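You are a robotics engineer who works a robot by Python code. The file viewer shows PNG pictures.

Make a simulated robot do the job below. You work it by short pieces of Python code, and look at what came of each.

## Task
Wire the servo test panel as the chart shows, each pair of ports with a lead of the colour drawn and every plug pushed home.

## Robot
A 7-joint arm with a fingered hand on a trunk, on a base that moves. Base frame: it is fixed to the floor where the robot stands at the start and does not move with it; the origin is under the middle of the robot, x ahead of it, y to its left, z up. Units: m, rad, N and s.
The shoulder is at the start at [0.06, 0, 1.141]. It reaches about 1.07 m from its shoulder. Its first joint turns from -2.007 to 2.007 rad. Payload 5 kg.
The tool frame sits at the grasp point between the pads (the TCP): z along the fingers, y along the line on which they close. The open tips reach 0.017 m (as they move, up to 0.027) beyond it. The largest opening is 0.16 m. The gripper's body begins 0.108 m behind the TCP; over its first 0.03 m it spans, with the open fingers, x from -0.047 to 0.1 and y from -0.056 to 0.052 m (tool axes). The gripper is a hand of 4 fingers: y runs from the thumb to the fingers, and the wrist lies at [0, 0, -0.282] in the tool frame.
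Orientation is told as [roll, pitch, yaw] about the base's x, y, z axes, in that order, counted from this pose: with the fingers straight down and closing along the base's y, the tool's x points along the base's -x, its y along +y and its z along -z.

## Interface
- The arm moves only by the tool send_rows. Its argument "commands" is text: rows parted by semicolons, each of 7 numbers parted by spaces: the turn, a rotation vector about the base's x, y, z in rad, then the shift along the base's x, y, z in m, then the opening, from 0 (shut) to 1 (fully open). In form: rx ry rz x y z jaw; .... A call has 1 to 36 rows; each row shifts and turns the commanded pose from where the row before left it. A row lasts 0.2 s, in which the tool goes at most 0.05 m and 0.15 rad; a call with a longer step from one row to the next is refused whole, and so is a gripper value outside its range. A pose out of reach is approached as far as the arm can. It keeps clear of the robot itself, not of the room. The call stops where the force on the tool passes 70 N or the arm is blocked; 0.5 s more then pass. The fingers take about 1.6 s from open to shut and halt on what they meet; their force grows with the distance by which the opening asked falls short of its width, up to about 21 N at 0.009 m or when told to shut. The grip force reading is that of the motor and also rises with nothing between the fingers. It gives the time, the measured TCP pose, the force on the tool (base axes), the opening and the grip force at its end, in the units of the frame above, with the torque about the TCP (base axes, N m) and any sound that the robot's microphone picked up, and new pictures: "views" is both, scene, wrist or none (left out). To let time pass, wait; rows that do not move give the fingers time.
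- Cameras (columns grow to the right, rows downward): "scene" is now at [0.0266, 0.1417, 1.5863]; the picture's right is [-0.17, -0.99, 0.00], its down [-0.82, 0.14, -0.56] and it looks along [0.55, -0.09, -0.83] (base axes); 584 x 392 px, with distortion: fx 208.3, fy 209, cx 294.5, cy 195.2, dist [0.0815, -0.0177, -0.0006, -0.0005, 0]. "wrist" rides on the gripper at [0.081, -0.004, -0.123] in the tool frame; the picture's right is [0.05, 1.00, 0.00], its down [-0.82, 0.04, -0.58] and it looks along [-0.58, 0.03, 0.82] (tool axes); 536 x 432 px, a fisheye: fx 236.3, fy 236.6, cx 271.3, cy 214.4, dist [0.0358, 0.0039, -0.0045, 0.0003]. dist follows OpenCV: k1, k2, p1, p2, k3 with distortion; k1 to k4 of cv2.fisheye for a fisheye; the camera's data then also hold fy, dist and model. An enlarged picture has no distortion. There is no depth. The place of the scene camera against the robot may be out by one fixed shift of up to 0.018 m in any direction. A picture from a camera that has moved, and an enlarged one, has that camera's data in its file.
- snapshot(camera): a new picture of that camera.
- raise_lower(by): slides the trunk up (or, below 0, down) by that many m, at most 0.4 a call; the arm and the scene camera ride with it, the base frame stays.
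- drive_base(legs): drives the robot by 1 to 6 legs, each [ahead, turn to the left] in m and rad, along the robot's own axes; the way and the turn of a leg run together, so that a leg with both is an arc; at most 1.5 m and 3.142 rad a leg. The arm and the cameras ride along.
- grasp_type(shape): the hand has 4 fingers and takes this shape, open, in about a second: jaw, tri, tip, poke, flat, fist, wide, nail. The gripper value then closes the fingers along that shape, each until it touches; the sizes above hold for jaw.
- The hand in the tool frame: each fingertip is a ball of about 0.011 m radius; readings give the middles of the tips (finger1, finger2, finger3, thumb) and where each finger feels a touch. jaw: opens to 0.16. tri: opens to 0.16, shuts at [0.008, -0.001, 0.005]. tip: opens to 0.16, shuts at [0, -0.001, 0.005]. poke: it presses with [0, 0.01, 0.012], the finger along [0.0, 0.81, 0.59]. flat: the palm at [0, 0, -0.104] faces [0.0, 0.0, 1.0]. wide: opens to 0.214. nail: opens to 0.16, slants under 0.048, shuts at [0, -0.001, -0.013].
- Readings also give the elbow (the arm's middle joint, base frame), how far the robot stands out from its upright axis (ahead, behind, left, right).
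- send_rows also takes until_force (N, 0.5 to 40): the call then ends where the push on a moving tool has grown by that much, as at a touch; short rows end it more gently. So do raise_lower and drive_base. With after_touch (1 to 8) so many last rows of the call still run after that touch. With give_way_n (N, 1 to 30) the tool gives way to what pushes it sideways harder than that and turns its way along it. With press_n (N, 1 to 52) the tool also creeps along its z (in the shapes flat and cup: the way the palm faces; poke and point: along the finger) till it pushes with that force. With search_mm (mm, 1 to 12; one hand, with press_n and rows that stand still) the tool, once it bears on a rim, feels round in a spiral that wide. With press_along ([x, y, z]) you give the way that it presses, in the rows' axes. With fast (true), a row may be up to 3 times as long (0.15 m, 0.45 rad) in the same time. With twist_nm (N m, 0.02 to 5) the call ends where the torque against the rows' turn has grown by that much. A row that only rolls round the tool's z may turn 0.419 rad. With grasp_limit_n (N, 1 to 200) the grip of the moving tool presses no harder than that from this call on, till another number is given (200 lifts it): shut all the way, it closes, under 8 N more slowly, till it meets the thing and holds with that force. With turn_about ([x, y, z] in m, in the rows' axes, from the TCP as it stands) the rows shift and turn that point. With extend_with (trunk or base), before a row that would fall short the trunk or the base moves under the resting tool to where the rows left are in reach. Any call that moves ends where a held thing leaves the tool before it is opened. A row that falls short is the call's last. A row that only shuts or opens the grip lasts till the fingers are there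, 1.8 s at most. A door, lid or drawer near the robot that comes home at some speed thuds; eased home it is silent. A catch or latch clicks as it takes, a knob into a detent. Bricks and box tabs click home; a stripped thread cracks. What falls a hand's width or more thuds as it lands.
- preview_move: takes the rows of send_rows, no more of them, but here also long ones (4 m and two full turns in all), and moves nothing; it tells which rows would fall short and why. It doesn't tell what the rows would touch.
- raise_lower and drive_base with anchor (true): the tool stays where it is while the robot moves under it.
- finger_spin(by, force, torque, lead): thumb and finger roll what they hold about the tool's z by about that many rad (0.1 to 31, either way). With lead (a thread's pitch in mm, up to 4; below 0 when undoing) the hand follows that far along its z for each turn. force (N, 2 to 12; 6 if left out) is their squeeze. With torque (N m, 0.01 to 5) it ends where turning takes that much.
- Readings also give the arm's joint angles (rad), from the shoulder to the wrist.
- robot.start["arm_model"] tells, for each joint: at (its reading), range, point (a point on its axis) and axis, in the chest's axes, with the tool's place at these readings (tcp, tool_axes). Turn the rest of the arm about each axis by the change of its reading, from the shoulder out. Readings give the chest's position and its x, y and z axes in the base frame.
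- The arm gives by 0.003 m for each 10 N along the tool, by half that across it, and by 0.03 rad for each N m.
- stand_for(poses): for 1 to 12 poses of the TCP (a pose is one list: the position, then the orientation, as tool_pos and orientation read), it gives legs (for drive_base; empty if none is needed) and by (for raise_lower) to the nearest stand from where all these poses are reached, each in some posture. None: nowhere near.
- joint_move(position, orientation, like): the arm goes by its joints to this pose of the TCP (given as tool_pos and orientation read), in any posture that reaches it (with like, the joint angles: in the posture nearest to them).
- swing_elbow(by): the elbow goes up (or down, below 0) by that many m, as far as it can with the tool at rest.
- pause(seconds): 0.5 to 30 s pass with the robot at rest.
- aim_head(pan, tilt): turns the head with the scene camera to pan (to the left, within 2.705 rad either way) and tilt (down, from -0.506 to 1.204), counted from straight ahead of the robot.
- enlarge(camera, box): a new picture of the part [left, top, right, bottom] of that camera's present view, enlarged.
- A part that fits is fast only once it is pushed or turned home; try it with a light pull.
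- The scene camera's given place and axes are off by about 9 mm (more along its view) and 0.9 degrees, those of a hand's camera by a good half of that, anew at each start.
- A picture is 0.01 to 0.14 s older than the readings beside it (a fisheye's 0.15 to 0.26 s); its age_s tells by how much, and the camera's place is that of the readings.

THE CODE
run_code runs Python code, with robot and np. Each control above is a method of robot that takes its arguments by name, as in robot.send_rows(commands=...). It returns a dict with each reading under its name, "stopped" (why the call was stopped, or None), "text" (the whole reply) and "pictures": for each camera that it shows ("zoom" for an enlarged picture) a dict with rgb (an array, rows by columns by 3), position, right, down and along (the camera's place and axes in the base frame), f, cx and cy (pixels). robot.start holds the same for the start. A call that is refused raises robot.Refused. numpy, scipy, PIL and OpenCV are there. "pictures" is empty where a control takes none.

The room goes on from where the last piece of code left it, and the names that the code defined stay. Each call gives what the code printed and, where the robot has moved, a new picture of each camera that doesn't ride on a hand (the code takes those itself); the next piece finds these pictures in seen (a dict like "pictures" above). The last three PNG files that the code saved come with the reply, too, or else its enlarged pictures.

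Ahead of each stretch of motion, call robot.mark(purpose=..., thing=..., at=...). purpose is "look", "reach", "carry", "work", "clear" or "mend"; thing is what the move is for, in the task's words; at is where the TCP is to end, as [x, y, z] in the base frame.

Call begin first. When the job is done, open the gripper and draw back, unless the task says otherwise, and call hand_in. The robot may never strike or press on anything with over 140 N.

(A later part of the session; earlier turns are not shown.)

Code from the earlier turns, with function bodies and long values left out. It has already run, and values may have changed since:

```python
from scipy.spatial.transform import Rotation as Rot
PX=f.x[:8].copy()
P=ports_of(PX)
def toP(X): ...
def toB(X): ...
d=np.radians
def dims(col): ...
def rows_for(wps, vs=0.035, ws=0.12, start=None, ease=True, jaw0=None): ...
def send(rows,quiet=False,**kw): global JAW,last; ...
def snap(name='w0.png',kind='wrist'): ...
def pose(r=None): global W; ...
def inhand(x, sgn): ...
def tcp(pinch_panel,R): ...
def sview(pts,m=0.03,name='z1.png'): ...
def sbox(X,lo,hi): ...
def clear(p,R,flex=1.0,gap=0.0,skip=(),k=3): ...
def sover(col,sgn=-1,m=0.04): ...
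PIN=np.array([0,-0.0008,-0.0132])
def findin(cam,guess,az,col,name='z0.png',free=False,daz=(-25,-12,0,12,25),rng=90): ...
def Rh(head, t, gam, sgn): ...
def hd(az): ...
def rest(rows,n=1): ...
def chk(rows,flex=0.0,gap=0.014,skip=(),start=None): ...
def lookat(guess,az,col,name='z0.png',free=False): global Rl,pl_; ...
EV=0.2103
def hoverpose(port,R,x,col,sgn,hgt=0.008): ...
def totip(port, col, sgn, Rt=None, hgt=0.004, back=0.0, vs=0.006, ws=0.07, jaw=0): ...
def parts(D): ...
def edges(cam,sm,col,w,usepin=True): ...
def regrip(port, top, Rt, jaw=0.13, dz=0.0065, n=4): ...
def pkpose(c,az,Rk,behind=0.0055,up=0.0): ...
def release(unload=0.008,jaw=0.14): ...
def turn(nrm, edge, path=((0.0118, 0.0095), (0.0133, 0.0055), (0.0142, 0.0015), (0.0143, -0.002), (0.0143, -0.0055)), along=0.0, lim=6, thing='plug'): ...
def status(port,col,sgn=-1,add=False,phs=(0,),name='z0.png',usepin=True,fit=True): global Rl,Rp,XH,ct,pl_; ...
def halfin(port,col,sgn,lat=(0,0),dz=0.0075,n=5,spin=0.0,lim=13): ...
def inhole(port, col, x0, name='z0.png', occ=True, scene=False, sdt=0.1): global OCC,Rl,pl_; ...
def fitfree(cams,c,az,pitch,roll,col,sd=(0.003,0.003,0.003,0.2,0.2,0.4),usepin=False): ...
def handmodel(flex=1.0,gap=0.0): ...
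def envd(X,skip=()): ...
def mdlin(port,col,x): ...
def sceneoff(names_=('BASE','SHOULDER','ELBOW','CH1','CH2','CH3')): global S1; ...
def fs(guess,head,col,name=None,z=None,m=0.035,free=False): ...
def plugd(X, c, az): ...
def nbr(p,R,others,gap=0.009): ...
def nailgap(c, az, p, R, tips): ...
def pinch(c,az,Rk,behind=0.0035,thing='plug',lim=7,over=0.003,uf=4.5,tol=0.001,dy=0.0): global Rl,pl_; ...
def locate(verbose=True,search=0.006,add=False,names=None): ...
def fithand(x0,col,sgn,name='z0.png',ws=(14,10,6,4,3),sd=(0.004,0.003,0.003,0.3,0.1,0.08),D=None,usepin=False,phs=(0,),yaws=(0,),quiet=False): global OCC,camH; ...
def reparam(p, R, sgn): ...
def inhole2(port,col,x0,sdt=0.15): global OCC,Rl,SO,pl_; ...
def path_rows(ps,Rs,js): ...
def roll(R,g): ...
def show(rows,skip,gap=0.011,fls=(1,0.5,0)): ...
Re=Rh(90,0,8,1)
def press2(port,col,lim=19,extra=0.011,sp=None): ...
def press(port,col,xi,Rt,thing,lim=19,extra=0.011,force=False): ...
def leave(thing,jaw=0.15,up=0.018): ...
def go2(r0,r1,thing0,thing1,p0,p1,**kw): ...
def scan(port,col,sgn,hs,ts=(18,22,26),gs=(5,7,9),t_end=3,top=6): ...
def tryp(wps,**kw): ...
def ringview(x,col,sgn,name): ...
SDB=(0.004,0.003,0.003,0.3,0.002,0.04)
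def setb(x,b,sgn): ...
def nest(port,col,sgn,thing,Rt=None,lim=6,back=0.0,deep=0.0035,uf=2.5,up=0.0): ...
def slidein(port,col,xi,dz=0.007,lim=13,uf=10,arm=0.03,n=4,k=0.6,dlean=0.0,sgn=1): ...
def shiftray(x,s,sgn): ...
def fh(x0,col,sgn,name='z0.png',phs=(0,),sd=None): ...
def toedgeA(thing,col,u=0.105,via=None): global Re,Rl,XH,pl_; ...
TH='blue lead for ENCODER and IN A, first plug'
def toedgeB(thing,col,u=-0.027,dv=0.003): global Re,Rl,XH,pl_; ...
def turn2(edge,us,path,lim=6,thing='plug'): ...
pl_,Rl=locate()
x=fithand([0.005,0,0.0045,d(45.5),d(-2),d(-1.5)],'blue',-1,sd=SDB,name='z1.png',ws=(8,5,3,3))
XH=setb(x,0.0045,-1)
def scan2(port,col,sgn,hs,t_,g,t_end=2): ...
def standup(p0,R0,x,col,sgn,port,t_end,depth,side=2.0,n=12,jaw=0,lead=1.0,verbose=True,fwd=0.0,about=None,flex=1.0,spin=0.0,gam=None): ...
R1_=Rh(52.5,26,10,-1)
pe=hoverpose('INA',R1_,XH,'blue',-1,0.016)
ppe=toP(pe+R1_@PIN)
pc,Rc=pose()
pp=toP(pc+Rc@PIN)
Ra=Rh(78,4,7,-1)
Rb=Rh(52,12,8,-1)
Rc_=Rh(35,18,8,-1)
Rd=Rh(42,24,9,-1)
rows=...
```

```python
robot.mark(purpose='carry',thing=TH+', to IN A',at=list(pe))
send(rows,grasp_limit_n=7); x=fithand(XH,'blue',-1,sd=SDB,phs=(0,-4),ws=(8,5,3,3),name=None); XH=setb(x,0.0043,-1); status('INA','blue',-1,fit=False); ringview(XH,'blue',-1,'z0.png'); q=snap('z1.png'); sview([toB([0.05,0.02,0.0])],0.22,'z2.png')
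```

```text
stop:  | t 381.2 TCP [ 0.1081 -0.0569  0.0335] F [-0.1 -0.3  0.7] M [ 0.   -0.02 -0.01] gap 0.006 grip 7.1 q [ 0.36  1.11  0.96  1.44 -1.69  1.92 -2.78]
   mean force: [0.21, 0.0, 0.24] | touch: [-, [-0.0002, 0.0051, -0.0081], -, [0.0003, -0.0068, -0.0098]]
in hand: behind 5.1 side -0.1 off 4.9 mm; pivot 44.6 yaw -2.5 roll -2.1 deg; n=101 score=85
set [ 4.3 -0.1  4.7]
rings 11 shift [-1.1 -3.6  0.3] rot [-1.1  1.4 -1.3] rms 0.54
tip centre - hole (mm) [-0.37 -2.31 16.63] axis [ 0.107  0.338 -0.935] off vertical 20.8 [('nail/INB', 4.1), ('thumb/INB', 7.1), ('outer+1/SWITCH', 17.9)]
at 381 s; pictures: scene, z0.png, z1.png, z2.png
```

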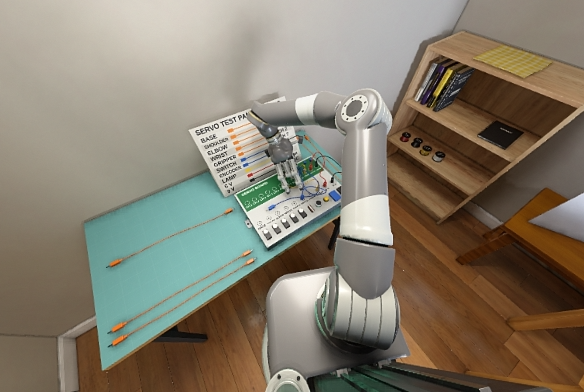

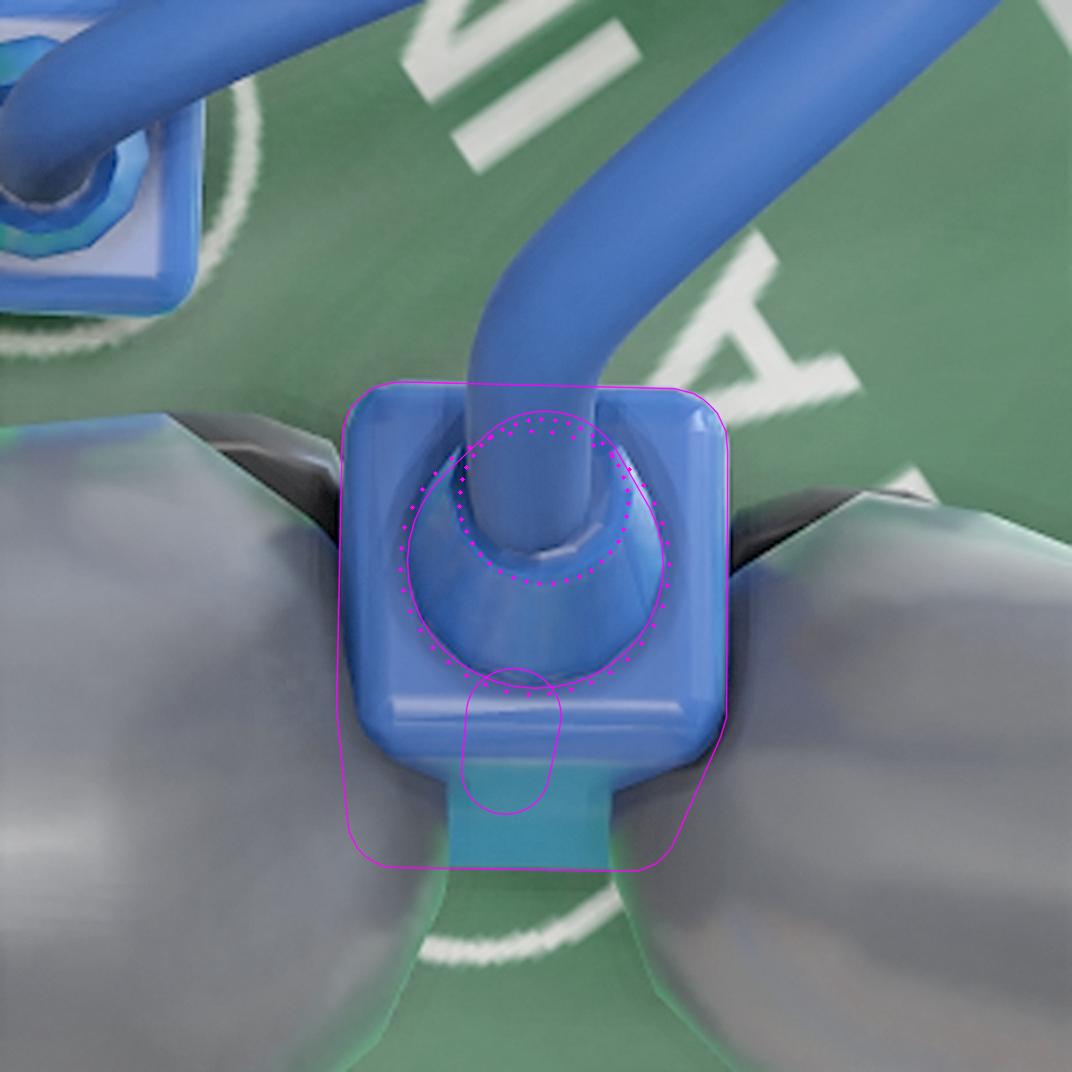

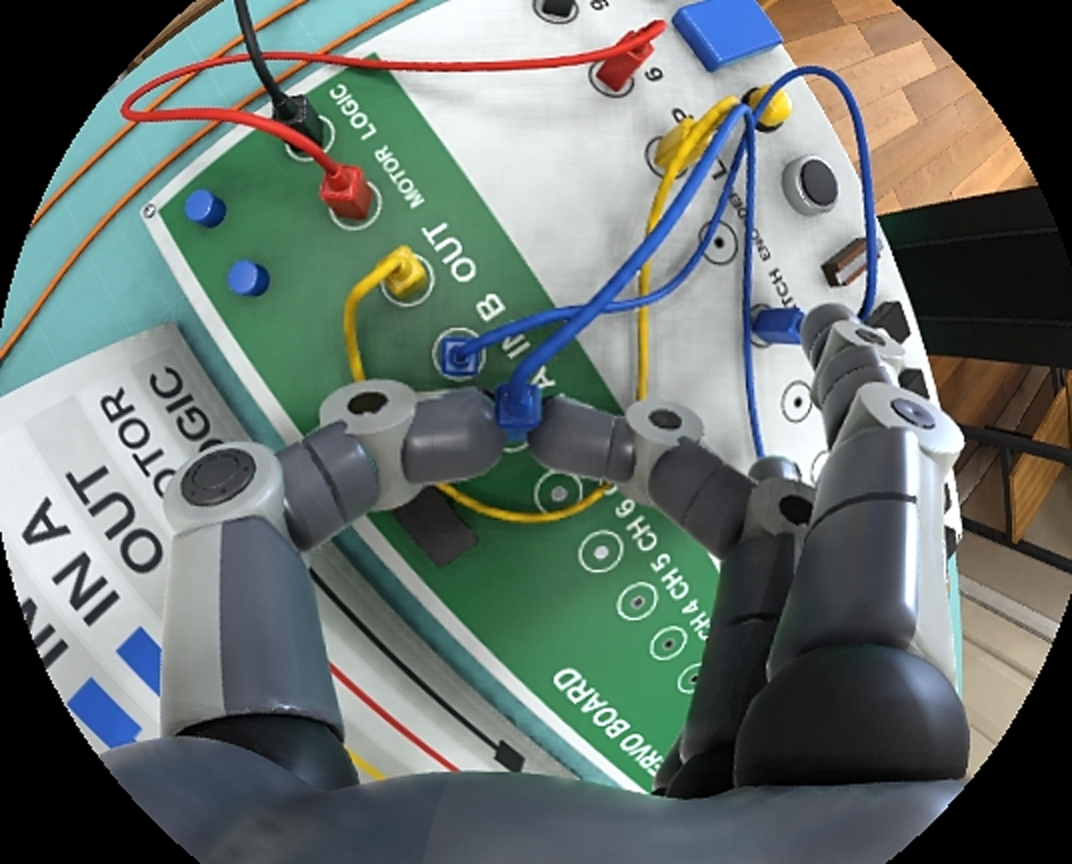

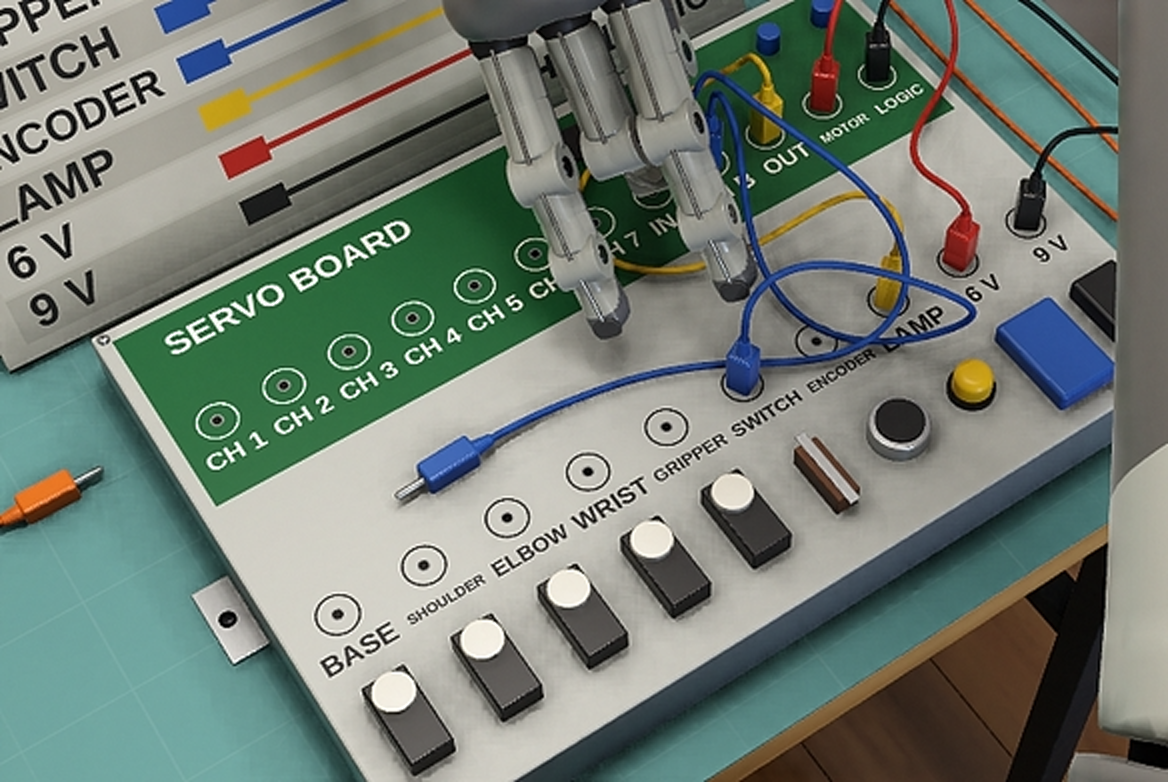

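```python
XH[4]=d(-2.0); XH=setb(fithand(XH,'blue',-1,sd=SDB,ws=(8,5,3,3),name=None),0.0043,-1)
nest('INA','blue',-1,TH+', into IN A',lim=5)
rows,x1=standup(pl_,Rl,XH,'blue',-1,'INA',1.5,0.002,gam=5.5,spin=-6)
```

```text
in hand: behind 5.3 side -0.1 off 4.9 mm; pivot 44.5 yaw -2.0 roll -1.9 deg; n=100 score=88
set [ 4.3 -0.1  4.7]
stop: stopped in row 8: the force on the tool changed by as much as was aske | t 383.3 TCP [ 0.1085 -0.0554  0.016 ] F [-0.4  0.5  1.1] M [ 0.01 -0.    0.  ] gap 0.0057 grip 5.2 q [ 0.35  1.13  0.95  1.43 -1.69  1.9  -2.75]
   touch: [-, [0.0001, 0.0051, -0.0098], -, [0.0003, -0.0073, -0.009]]
rings 11 shift [-0.3 -3.   0.1] rot [ 0.3 -0.4 -0.6] rms 0.44
tip centre - hole (mm) [ 1.1   0.42 -0.13] axis [ 0.104  0.346 -0.932] off vertical 21.2 [('nail/INB', 2.5), ('thumb/INB', 3.5), ('outer+1/SWITCH', 6.2)]
pivot by 44 side 2.7 [('nail/INB', 2.5), ('outer+1/SWITCH', 0.5), ('outer+1/SWITCH', 3.6), ('outer-1/panel', 7.7), ('outer-1/panel', 7.9)] roll 5.5 | 5.5 lower: [('outer-1/panel', 2.4), ('outer+1/panel', 3.9), ('nail/panel', 8.3)] open [('nail/panel', 7.7)] [('nail/panel', 7.7)]
at 383 s; pictures: scene, z0.png
```

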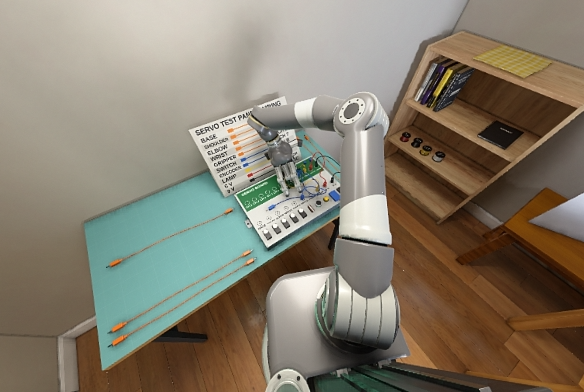

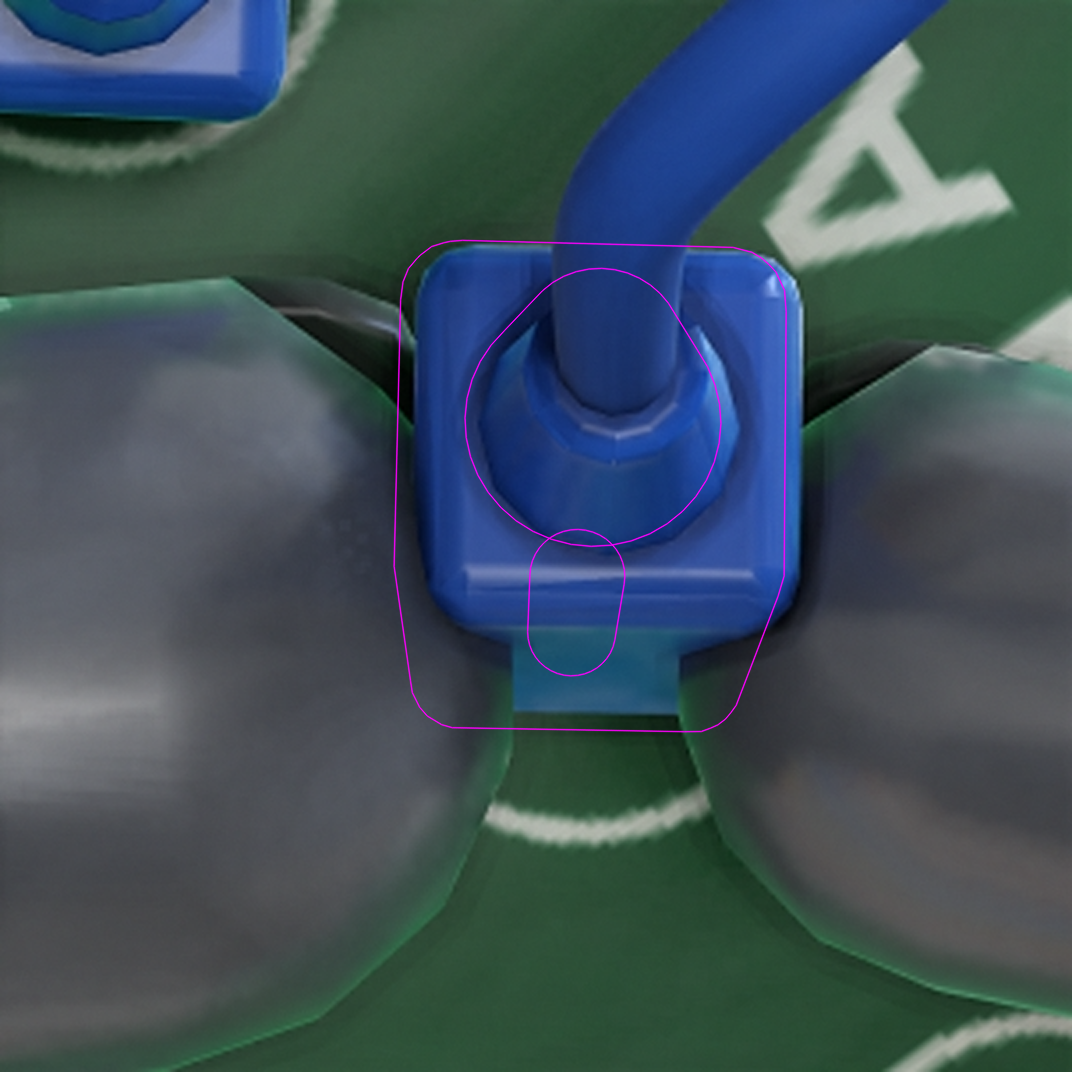

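```python
XH=setb(fithand(XH,'blue',-1,sd=SDB,ws=(14,8,5,3,3),name=None),0.0043,-1); status('INA','blue',-1,fit=False)
rows,x1=standup(pl_,Rl,XH,'blue',-1,'INA',1.5,0.002,gam=5.5,spin=-6)
robot.mark(purpose='work',thing=TH+', into IN A',at=list(standup.end[0]))
send(rest(rows,1),grasp_limit_n=5,until_force=7); XH=x1; xi=inhole('INA','blue',[0.011,PX[3]+d(48),0,0],sdt=0.15)
```

```text
in hand: behind 5.2 side 0.4 off 4.9 mm; pivot 46.4 yaw -2.0 roll -2.2 deg; n=104 score=92
set [4.3 0.4 4.7]
rings 11 shift [-0.3 -3.   0.1] rot [ 0.3 -0.5 -0.6] rms 0.44
tip centre - hole (mm) [ 0.08 -0.09 -0.24] axis [ 0.084  0.322 -0.943] off vertical 19.5 [('nail/INB', 2.5), ('thumb/INB', 3.5), ('outer+1/SWITCH', 6.2)]
pivot by 42 side 2.5 [('nail/INB', 2.5), ('outer+1/SWITCH', 0.8), ('outer+1/SWITCH', 3.7), ('outer-1/panel', 7.6), ('outer-1/panel', 7.9)] roll 5.5 | 5.5 lower: [('outer-1/panel', 2.4), ('outer+1/panel', 3.9), ('nail/panel', 8.2)] open [('nail/panel', 7.7)] [('nail/panel', 7.7)]
stop:  | t 386.3 TCP [ 0.1171 -0.0427  0.0146] F [ 1.2 -0.1  1.2] M [0.01 0.02 0.  ] gap 0.0052 grip 3.2 q [ 0.7   1.2   1.24  1.65 -1.58  1.54 -2.47]
   touch: [-, [0.0018, 0.0057, -0.0122], -, [0.0017, -0.007, -0.0129]]
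INA gap 10.59 mm spin 49 tilt u -1.1 v -5.9 deg n 125 score 114 pinch [ 3.9  2.2 28. ]
at 386 s; pictures: scene, z0.png
```

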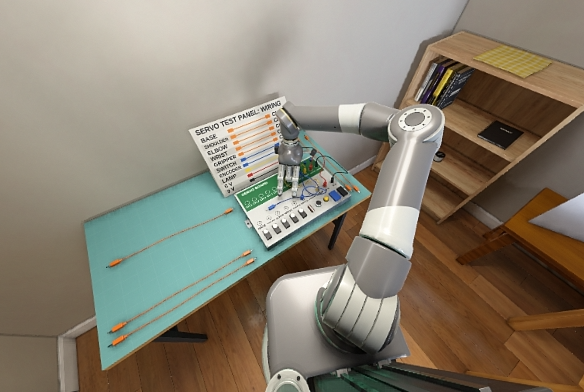

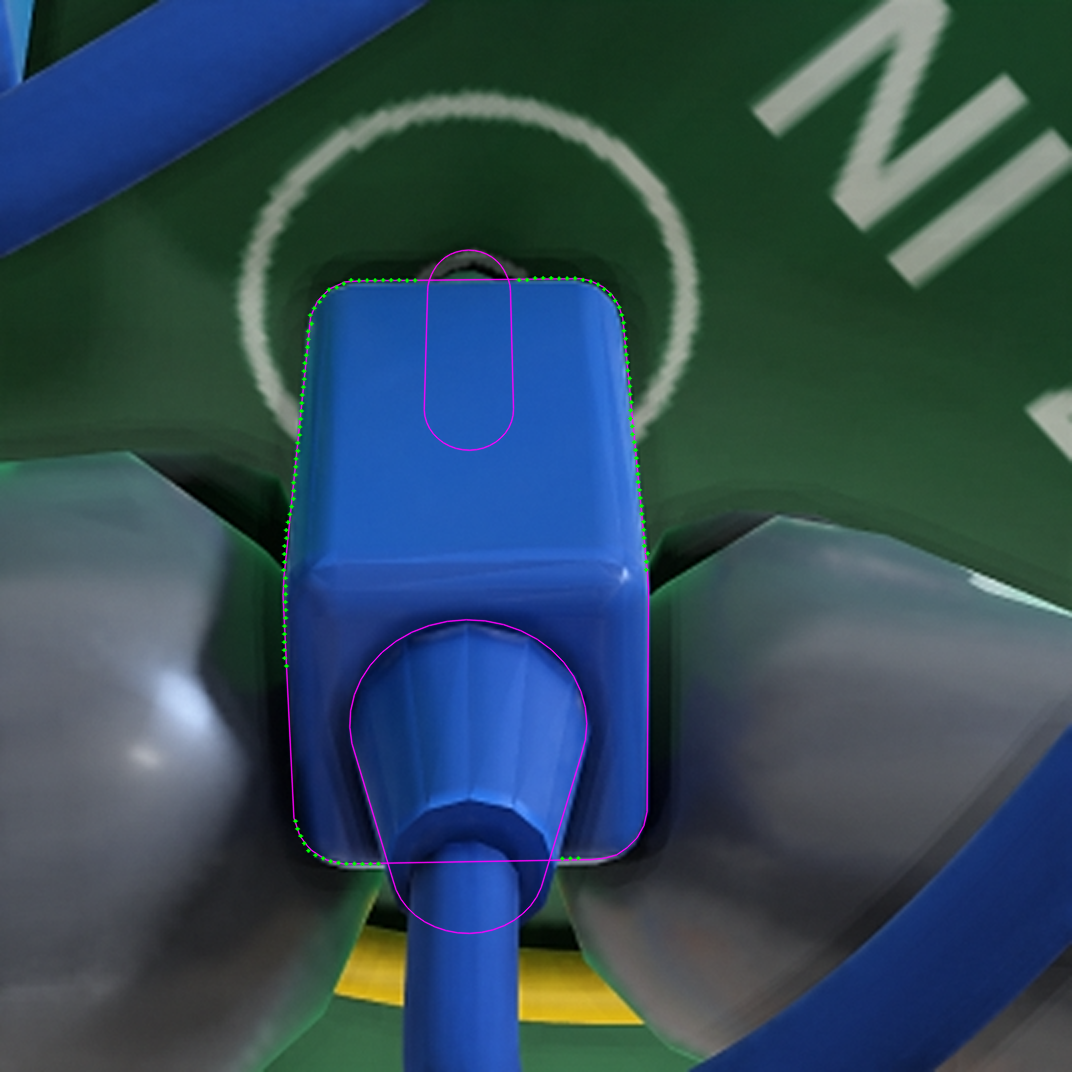

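```python
r_=slidein('INA','blue',xi,dz=0.0055,sgn=-1,k=0.6,dlean=1)
robot.mark(purpose='work',thing=TH+', into IN A',at=list(pose()[0]-[0,0,0.006]))
send(r_,grasp_limit_n=13,until_force=10); xi=inhole('INA','blue',[0.006,xi[1],0,0])
if xi[0]<0.0085 and np.hypot(*xi[2:])<d(6): x=press('INA','blue',xi,Rh(46,0,3,-1),TH+', home in IN A')
q=snap('z2.png')
```

```text
n 5 clear [('outer-1/panel', 3.0), ('outer-1/panel', 4.4), ('outer-1/panel', 5.8)] end outer-1/panel 3.0
lean 1.4 -> 0.4
stop:  | t 387.8 TCP [ 0.1183 -0.0409  0.0098] F [ 2.7 -1.2  4.3] M [-0.03 -0.03  0.02] gap 0.0046 grip 13.0 q [ 0.71  1.21  1.24  1.66 -1.58  1.52 -2.46]
   touch: [-, [0.0027, 0.0052, -0.0067], -, [0.0043, -0.0082, -0.0038]]
INA gap 6.63 mm spin 47 tilt u -0.5 v -2.2 deg n 151 score 128 pinch [ 4.7  4.1 22.8]
n 5 clear [('nail/panel', 8.6), ('nail/INB', 8.8), ('thumb/INB', 9.8)] end nail/INB 8.8
stop:  | t 389.7 TCP [ 0.1143 -0.0452  0.0268] F [-0.3  0.1  0. ] M [ 0.02  0.   -0.01] gap 0.0216 grip 0.1 q [ 0.75  1.18  1.27  1.71 -1.6   1.51 -2.42]
   mean force: [0.09, -0.28, -0.15]
INA gap 6.28 mm spin 49 tilt u -1.1 v -1.5 deg n 170 score 154 pinch [-0.3  0.4 39.6]
stop: stopped in row 11: the force on the tool changed by as much as was ask | t 393.2 TCP [ 0.1138 -0.0445  0.0201] F [0.8 2.3 2.6] M [ 0.    0.01 -0.01] gap 0.0032 grip 21.3 q [ 0.75  1.19  1.26  1.71 -1.59  1.48 -2.41]
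   touch: [-, [0.0006, 0.0044, -0.0032], -, [0.0012, -0.0077, -0.0034]] | heard: snap
INA gap -0.04 mm spin 46 tilt u 0.0 v -0.5 deg n 133 score 112 pinch [ 0.3  1.  33. ]
['6V', 'MOTOR', '9V', 'LOGIC', 'OUT', 'LAMP', 'INB', 'SWITCH', 'INA']
at 393 s; pictures: scene, z1.png, z0.png, z2.png
```

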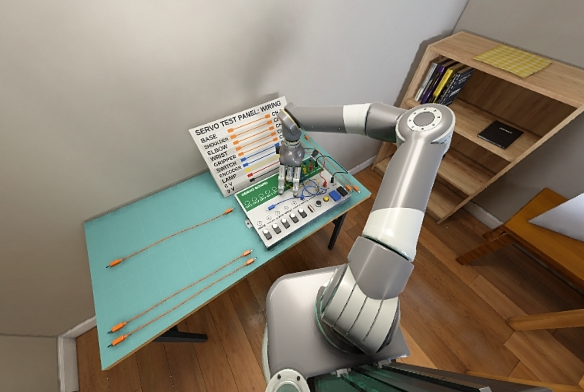

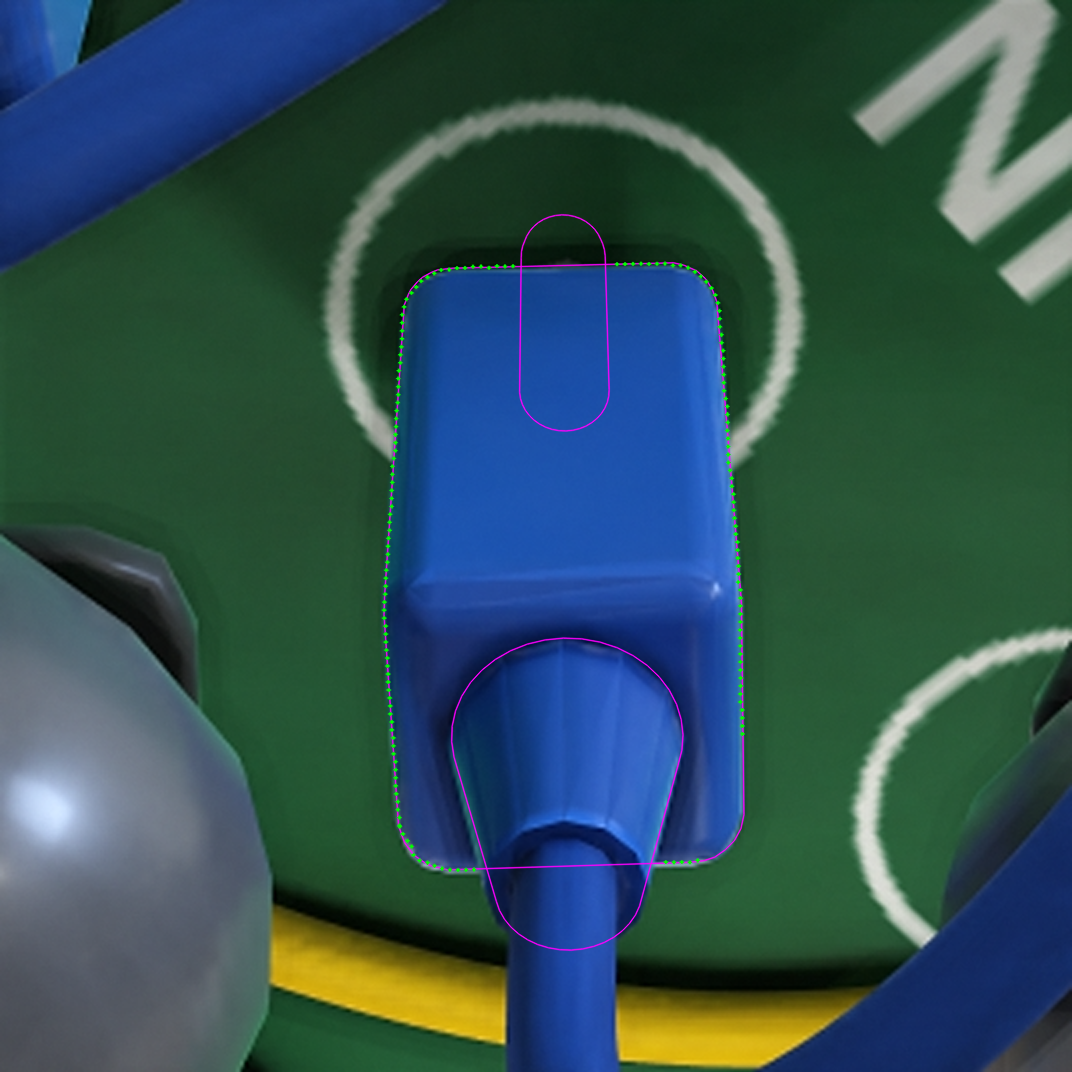

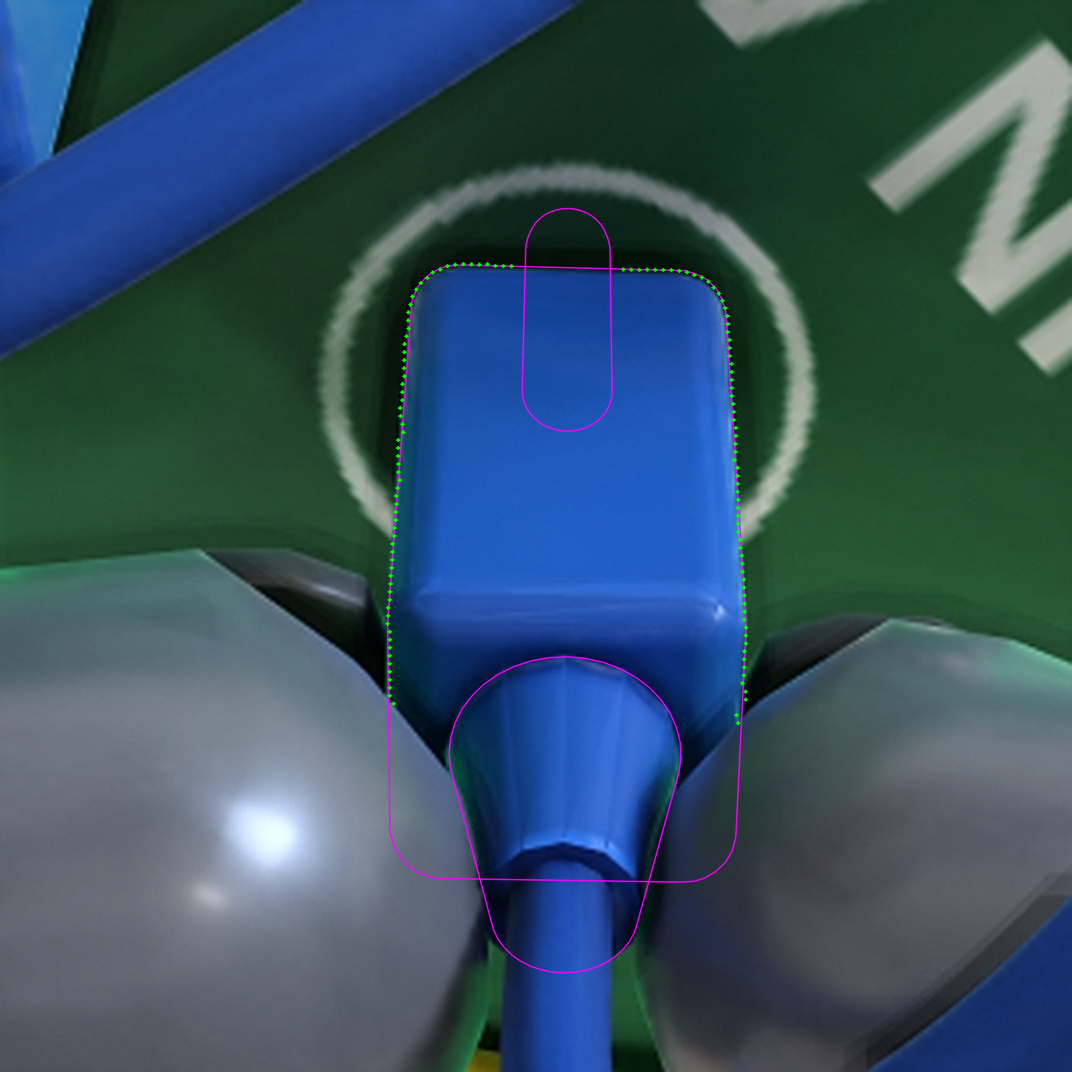

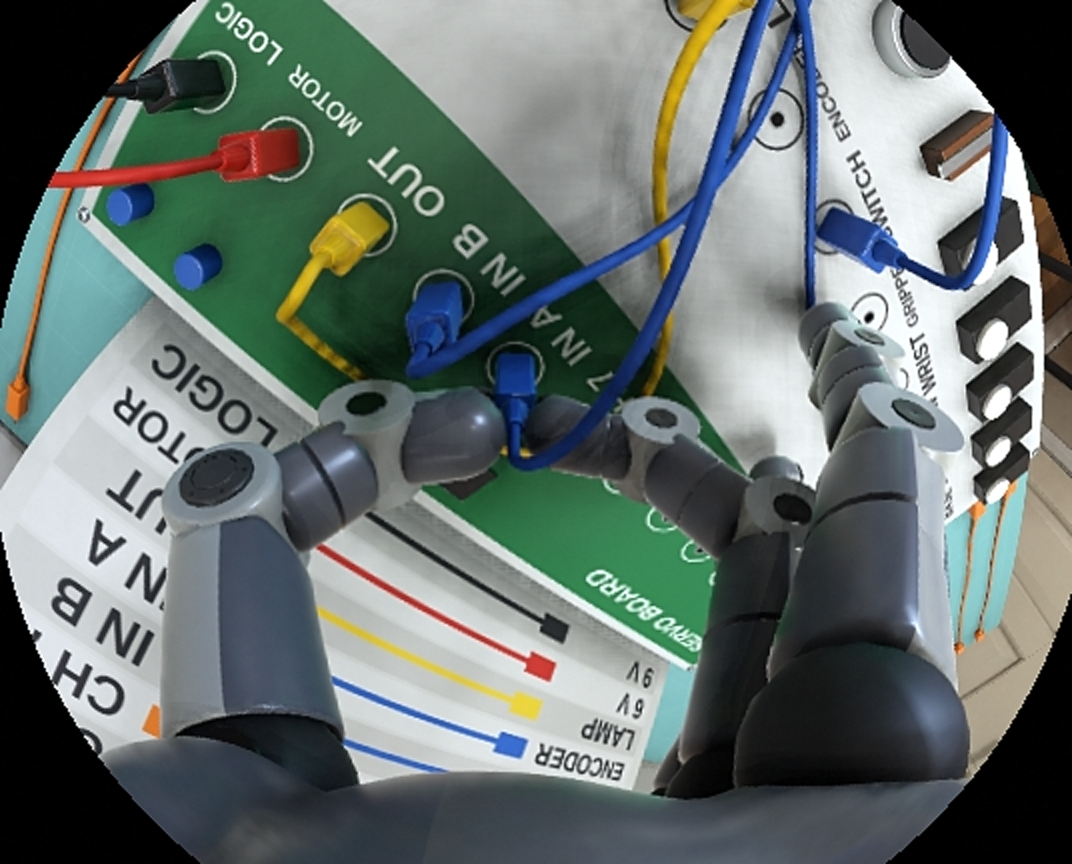

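```python
SO=sceneoff(); c,az=fs(toB([0.033,0.118,0.006]),95,'blue','z1.png'); h_=np.degrees(az-PX[3])
TH2='blue lead for ENCODER and IN A, second plug'
Rk=Rh(h_,0,3.5,1); pk=pkpose(c,az,Rk,0.0033,0.016); r0,p0,Rc=leave('',0.18,0.016); Ra=Rh(38,0,3,-1); Rb=Rh(h_+45,0,3.5,1)
r1=rest(rows_for([(tcp([0.112,-0.03,0.11],Ra),Ra,0.18),(tcp([0.055,0.08,0.10],Rb),Rb,0.14),(pk+[0,0,0.03],Rk,0.135),(pk,Rk,0.135)],start=(p0,Rc),jaw0=0.18,ws=0.135),2); chk(np.r_[r0,r1],flex=0,gap=0.014,skip=('INA',))
cl_=[(a,float(b)) for a,b in clear(pkpose(c,az,Rk,0.0033),Rk,0,0.01,k=6)]; print(cl_)
if min(b for a,b in cl_ if not a.endswith('/panel'))>1.5:
    go2(r0,r1,TH,TH2,p0,pk); c2,az2,_,_=lookat(c,az,'blue',name='z1.png'); sview([toB([0.03,-0.07,0.0])],0.13,'z2.png')
    if np.linalg.norm(c2-c)<0.003 and abs(az2-az)<d(5):
        c,az=c2,az2; Rk=Rh(np.degrees(az-PX[3]),0,3.5,1); ok=pinch(c,az,Rk,0.0035,TH2)
        if ok: XH=fh([0.004,0,0.005,0,0,0],'blue',1); pl_,Rl=locate(); print(toP(pl_+Rl@PIN))
```

```text
scene off [-0.7  0.3  0. ] 6
blue at [ 33.6 111.1   6. ] heading 92.8 pitch -0.0 roll -0.0 n 63 score 51
n 27 clear [('thumb/INB', 10.6), ('thumb/INB', 12.0), ('nail/INB', 14.0)] end nail/panel 14.1
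[('nail/panel', -1.8), ('thumb/panel', -0.3), ('finger/panel', 0.4), ('outer+1/panel', 9.9), ('outer-1/panel', 9.9), ('thumb/parts', 12.1)]
stop:  | t 399.1 TCP [0.0354 0.1067 0.0107] F [0.4 0.5 0. ] M [-0.01  0.    0.03] gap 0.022 grip 0.1 q [ 0.73  1.1   1.34  2.19 -1.71  1.29  0.54]
   mean force: [-0.09, -0.24, -0.49]
rings 12 shift [-1.1 -0.9 -0.1] rot [-1.4  0.7 -2.2] rms 0.31
blue at [ 33.7 111.1   6. ] heading 92.6 pitch -0.0 roll 0.0 n 149 score 112
stop: stopped in row 7: the force on the tool changed by as much as was aske | t 401.3 TCP [ 0.0347  0.1052 -0.0008] F [0.4 0.3 2. ] M [-0.02  0.04  0.01] gap 0.0222 grip 0.1 q [ 0.72  1.12  1.31  2.19 -1.73  1.26  0.56]
   touch: [-, -, -, [-0.0007, -0.0233, -0.0027]]
above the aim by 0.7 mm
stop:  | t 403.2 TCP [ 0.0374  0.1071 -0.0005] F [1.3 0.3 6.6] M [ 0.   -0.41  0.02] gap 0.0077 grip 7.2 q [ 0.72  1.12  1.31  2.2  -1.74  1.25  0.57]
   touch: [[0.0301, 0.1059, 0.0077], [0.0001, 0.0051, -0.0125], [-0.0301, 0.1046, 0.0083], [0.0002, -0.0097, -0.0106]]
in hand: behind 5.6 side 0.4 off 4.6 mm; pivot 2.4 yaw -0.6 roll 3.8 deg
rings 11 shift [-0.6 -0.5  0.6] rot [-0.5  3.2  0.3] rms 0.32
[0.03442817 0.10629229 0.01099384]
at 403 s; pictures: scene, z1.png, z2.png, z0.png
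```

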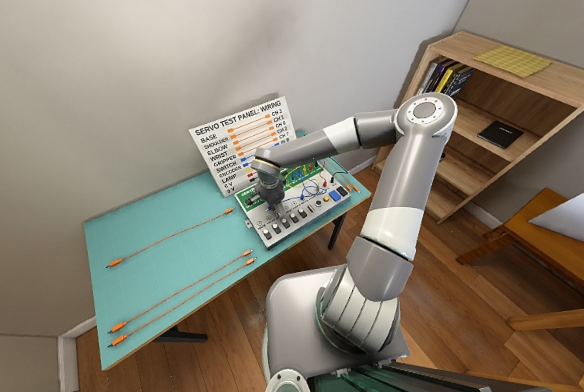

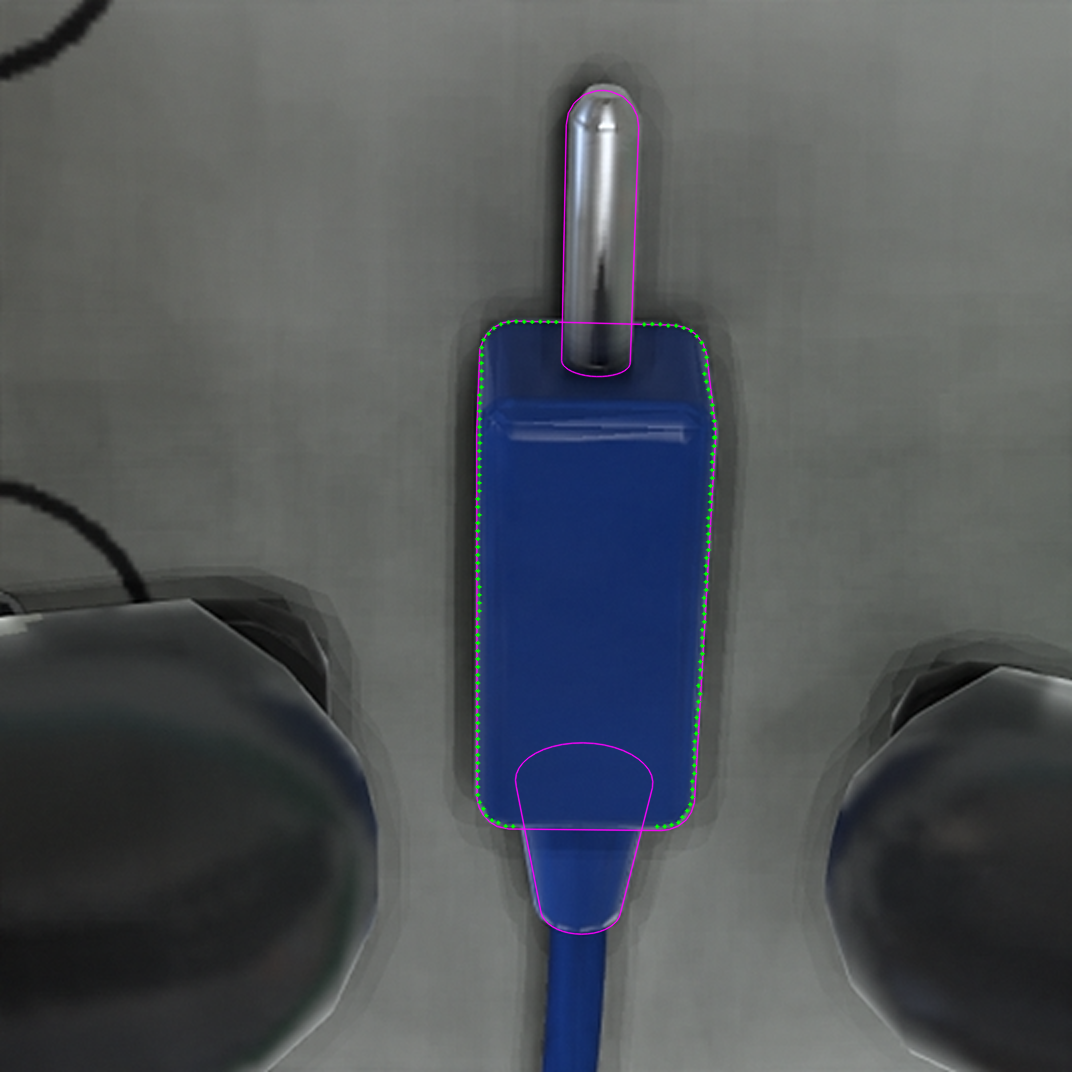

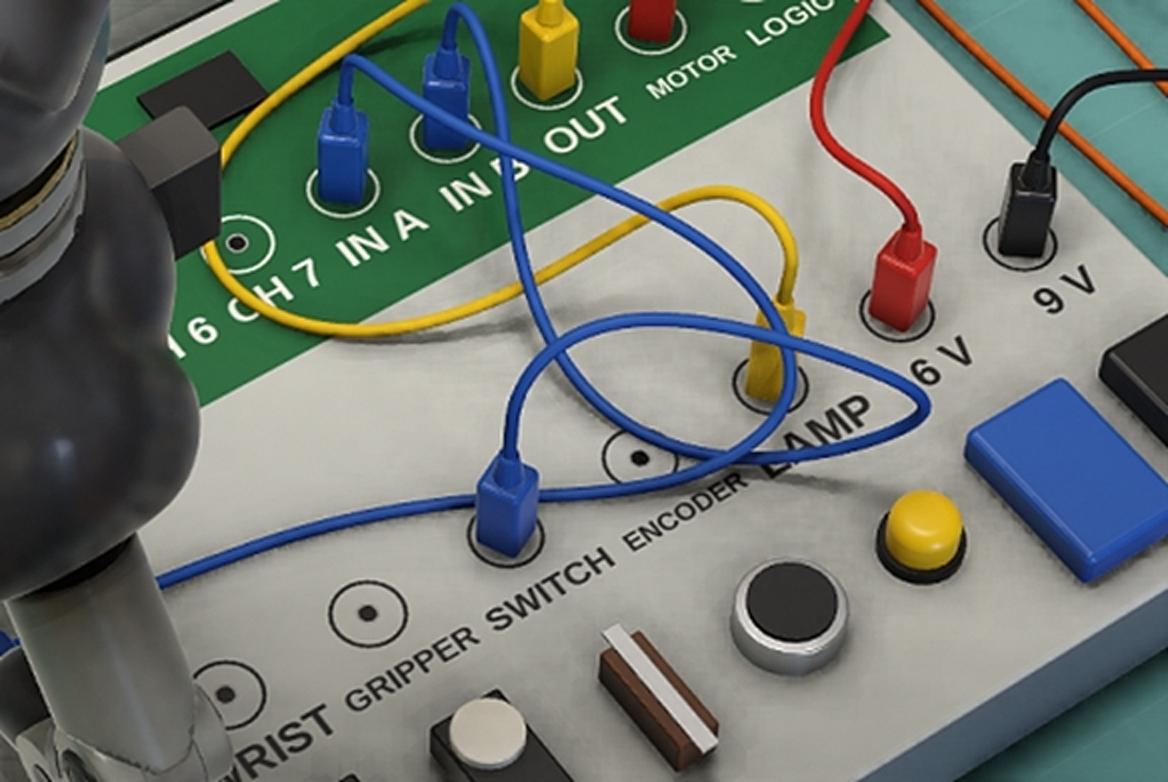

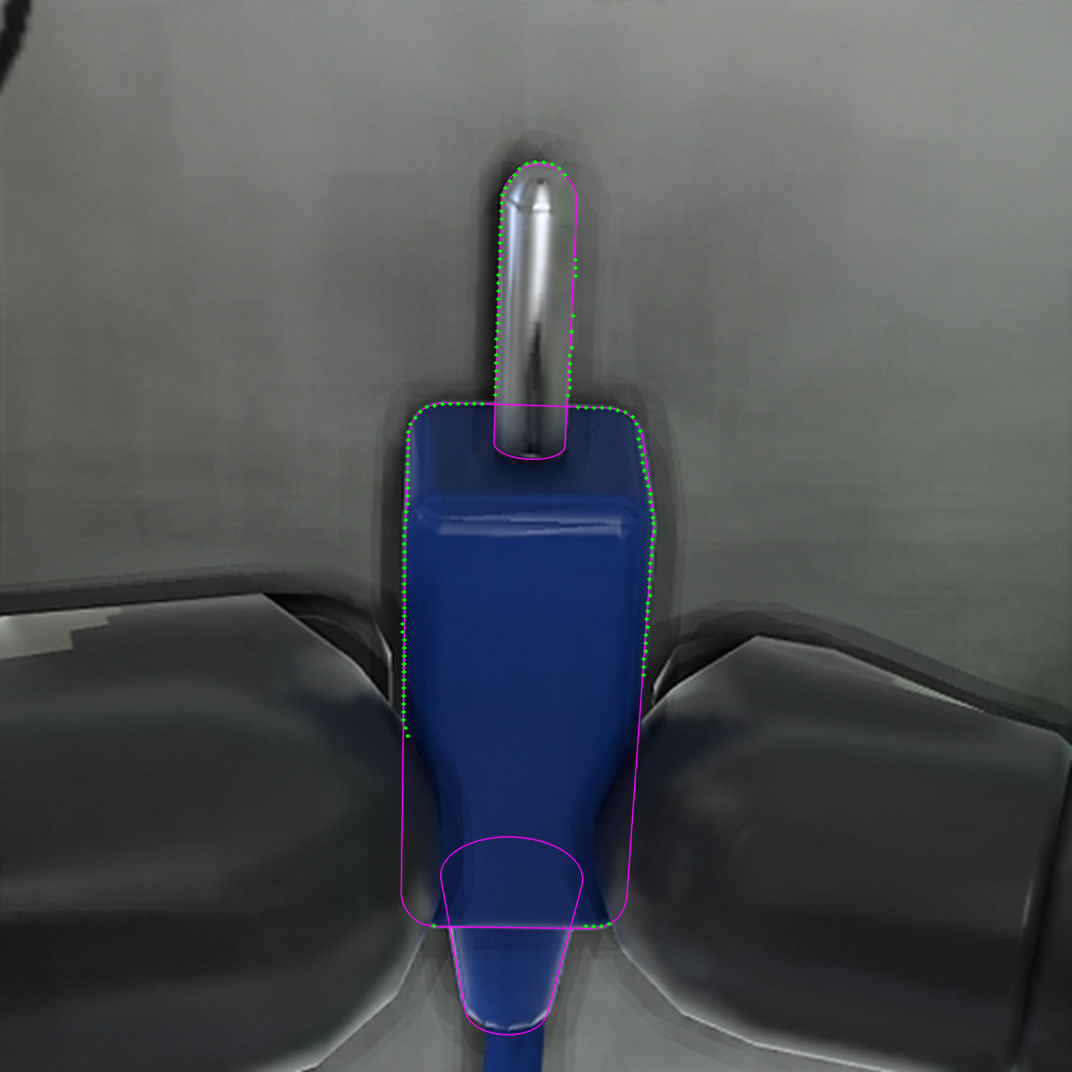

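```python
x=toedgeA(TH2,'blue')
PATHA=((0.0112,0.0095),(0.0128,0.0055),(0.014,0.0015),(0.0143,-0.002),(0.0145,-0.0048))
if x is not None and abs(x[0]-XH[0])<0.002 and abs(x[2]-XH[2])<0.002 and abs(x[3])<d(8):
    XH=x; turn(90,EV,path=PATHA,along=toP(pl_+Rl@PIN)[0]-0.105,thing=TH2); XH=fh([XH[0],0,0.005,d(42),d(2),0],'blue',1,phs=(0,-12,12)); pl_,Rl=locate(); print(toP(pl_+Rl@PIN))
    scan2('ENCODER','blue',1,(125,130,135,140),21,8.5)
```

```text
n 13 clear [('outer+1/panel', -1.9), ('nail/panel', 4.6), ('nail/panel', 10.6)] end nail/panel 4.6
stop:  | t 405.9 TCP [0.107  0.2217 0.0034] F [-0.4 -0.3  0. ] M [-0.03  0.01  0.03] gap 0.0076 grip 7.0 q [ 0.38  1.15  1.29  2.01 -1.77  1.29  0.77]
   mean force: [0.86, 0.79, -0.07] | touch: [-, [-0.0003, 0.0053, -0.0122], -, [-0.0001, -0.0072, -0.0135]]
in hand: behind 5.7 side 0.4 off 4.6 mm; pivot 1.8 yaw -1.2 roll 3.6 deg
rings 10 shift [ 0.6  0.2 -0.4] rot [-1.   0.7 -0.9] rms 0.23
[0.10420097 0.2215414  0.01675621]
n 7 clear [('thumb/panel', -0.9), ('outer-1/panel', -0.1), ('thumb/panel', 0.2)] end outer-1/panel -0.1
stop:  | t 407.8 TCP [ 0.1083  0.2254 -0.0172] F [0.6 3.5 2.4] M [-0.08  0.04 -0.13] gap 0.0057 grip 6.4 q [ 0.36  1.18  1.25  2.   -1.8   1.26  0.8 ]
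   mean force: [-0.3, 2.71, 1.82] | touch: [-, [0.0022, 0.0051, -0.0065], -, [0.0014, -0.0076, -0.0088]]
in hand: behind 6.8 side -0.2 off 5.3 mm; pivot 48.6 yaw 3.1 roll 1.6 deg
rings 9 shift [ 0.7 -0.7 -1.2] rot [ 0.8 -1.4 -0.1] rms 0.29
[ 0.10543251  0.22488892 -0.00403658]
125 nest [('outer-1/INA', 3.5), ('thumb/parts', 8.3)] in [('outer+1/panel', 2.4), ('outer-1/panel', 4.5)] open [('thumb/parts', 4.5)] [('thumb/parts', 4.5)] press [('outer-1/INA', 6.4)]
130 nest [('thumb/parts', 7.4), ('nail/LAMP', 8.0)] in [('outer+1/panel', 2.4), ('outer-1/panel', 4.5)] open [('thumb/parts', 5.7)] [('thumb/parts', 5.7)] press [('outer+1/panel', 8.9)]
135 nest [('thumb/LAMP', 6.0), ('nail/LAMP', 7.3)] in [('outer+1/panel', 2.4), ('outer-1/panel', 4.5)] open [('finger/SWITCH', 5.9)] [('finger/SWITCH', 5.9)] press [('outer+1/panel', 8.9)]
140 nest [('thumb/LAMP', 3.9), ('nail/LAMP', 7.1)] in [('outer+1/panel', 2.4), ('finger/SWITCH', 2.9)] open [('finger/SWITCH', 3.4)] [('finger/SWITCH', 3.4)] press [('thumb/LAMP', 7.6)]
at 408 s; pictures: scene, z1.png, z0.png
```

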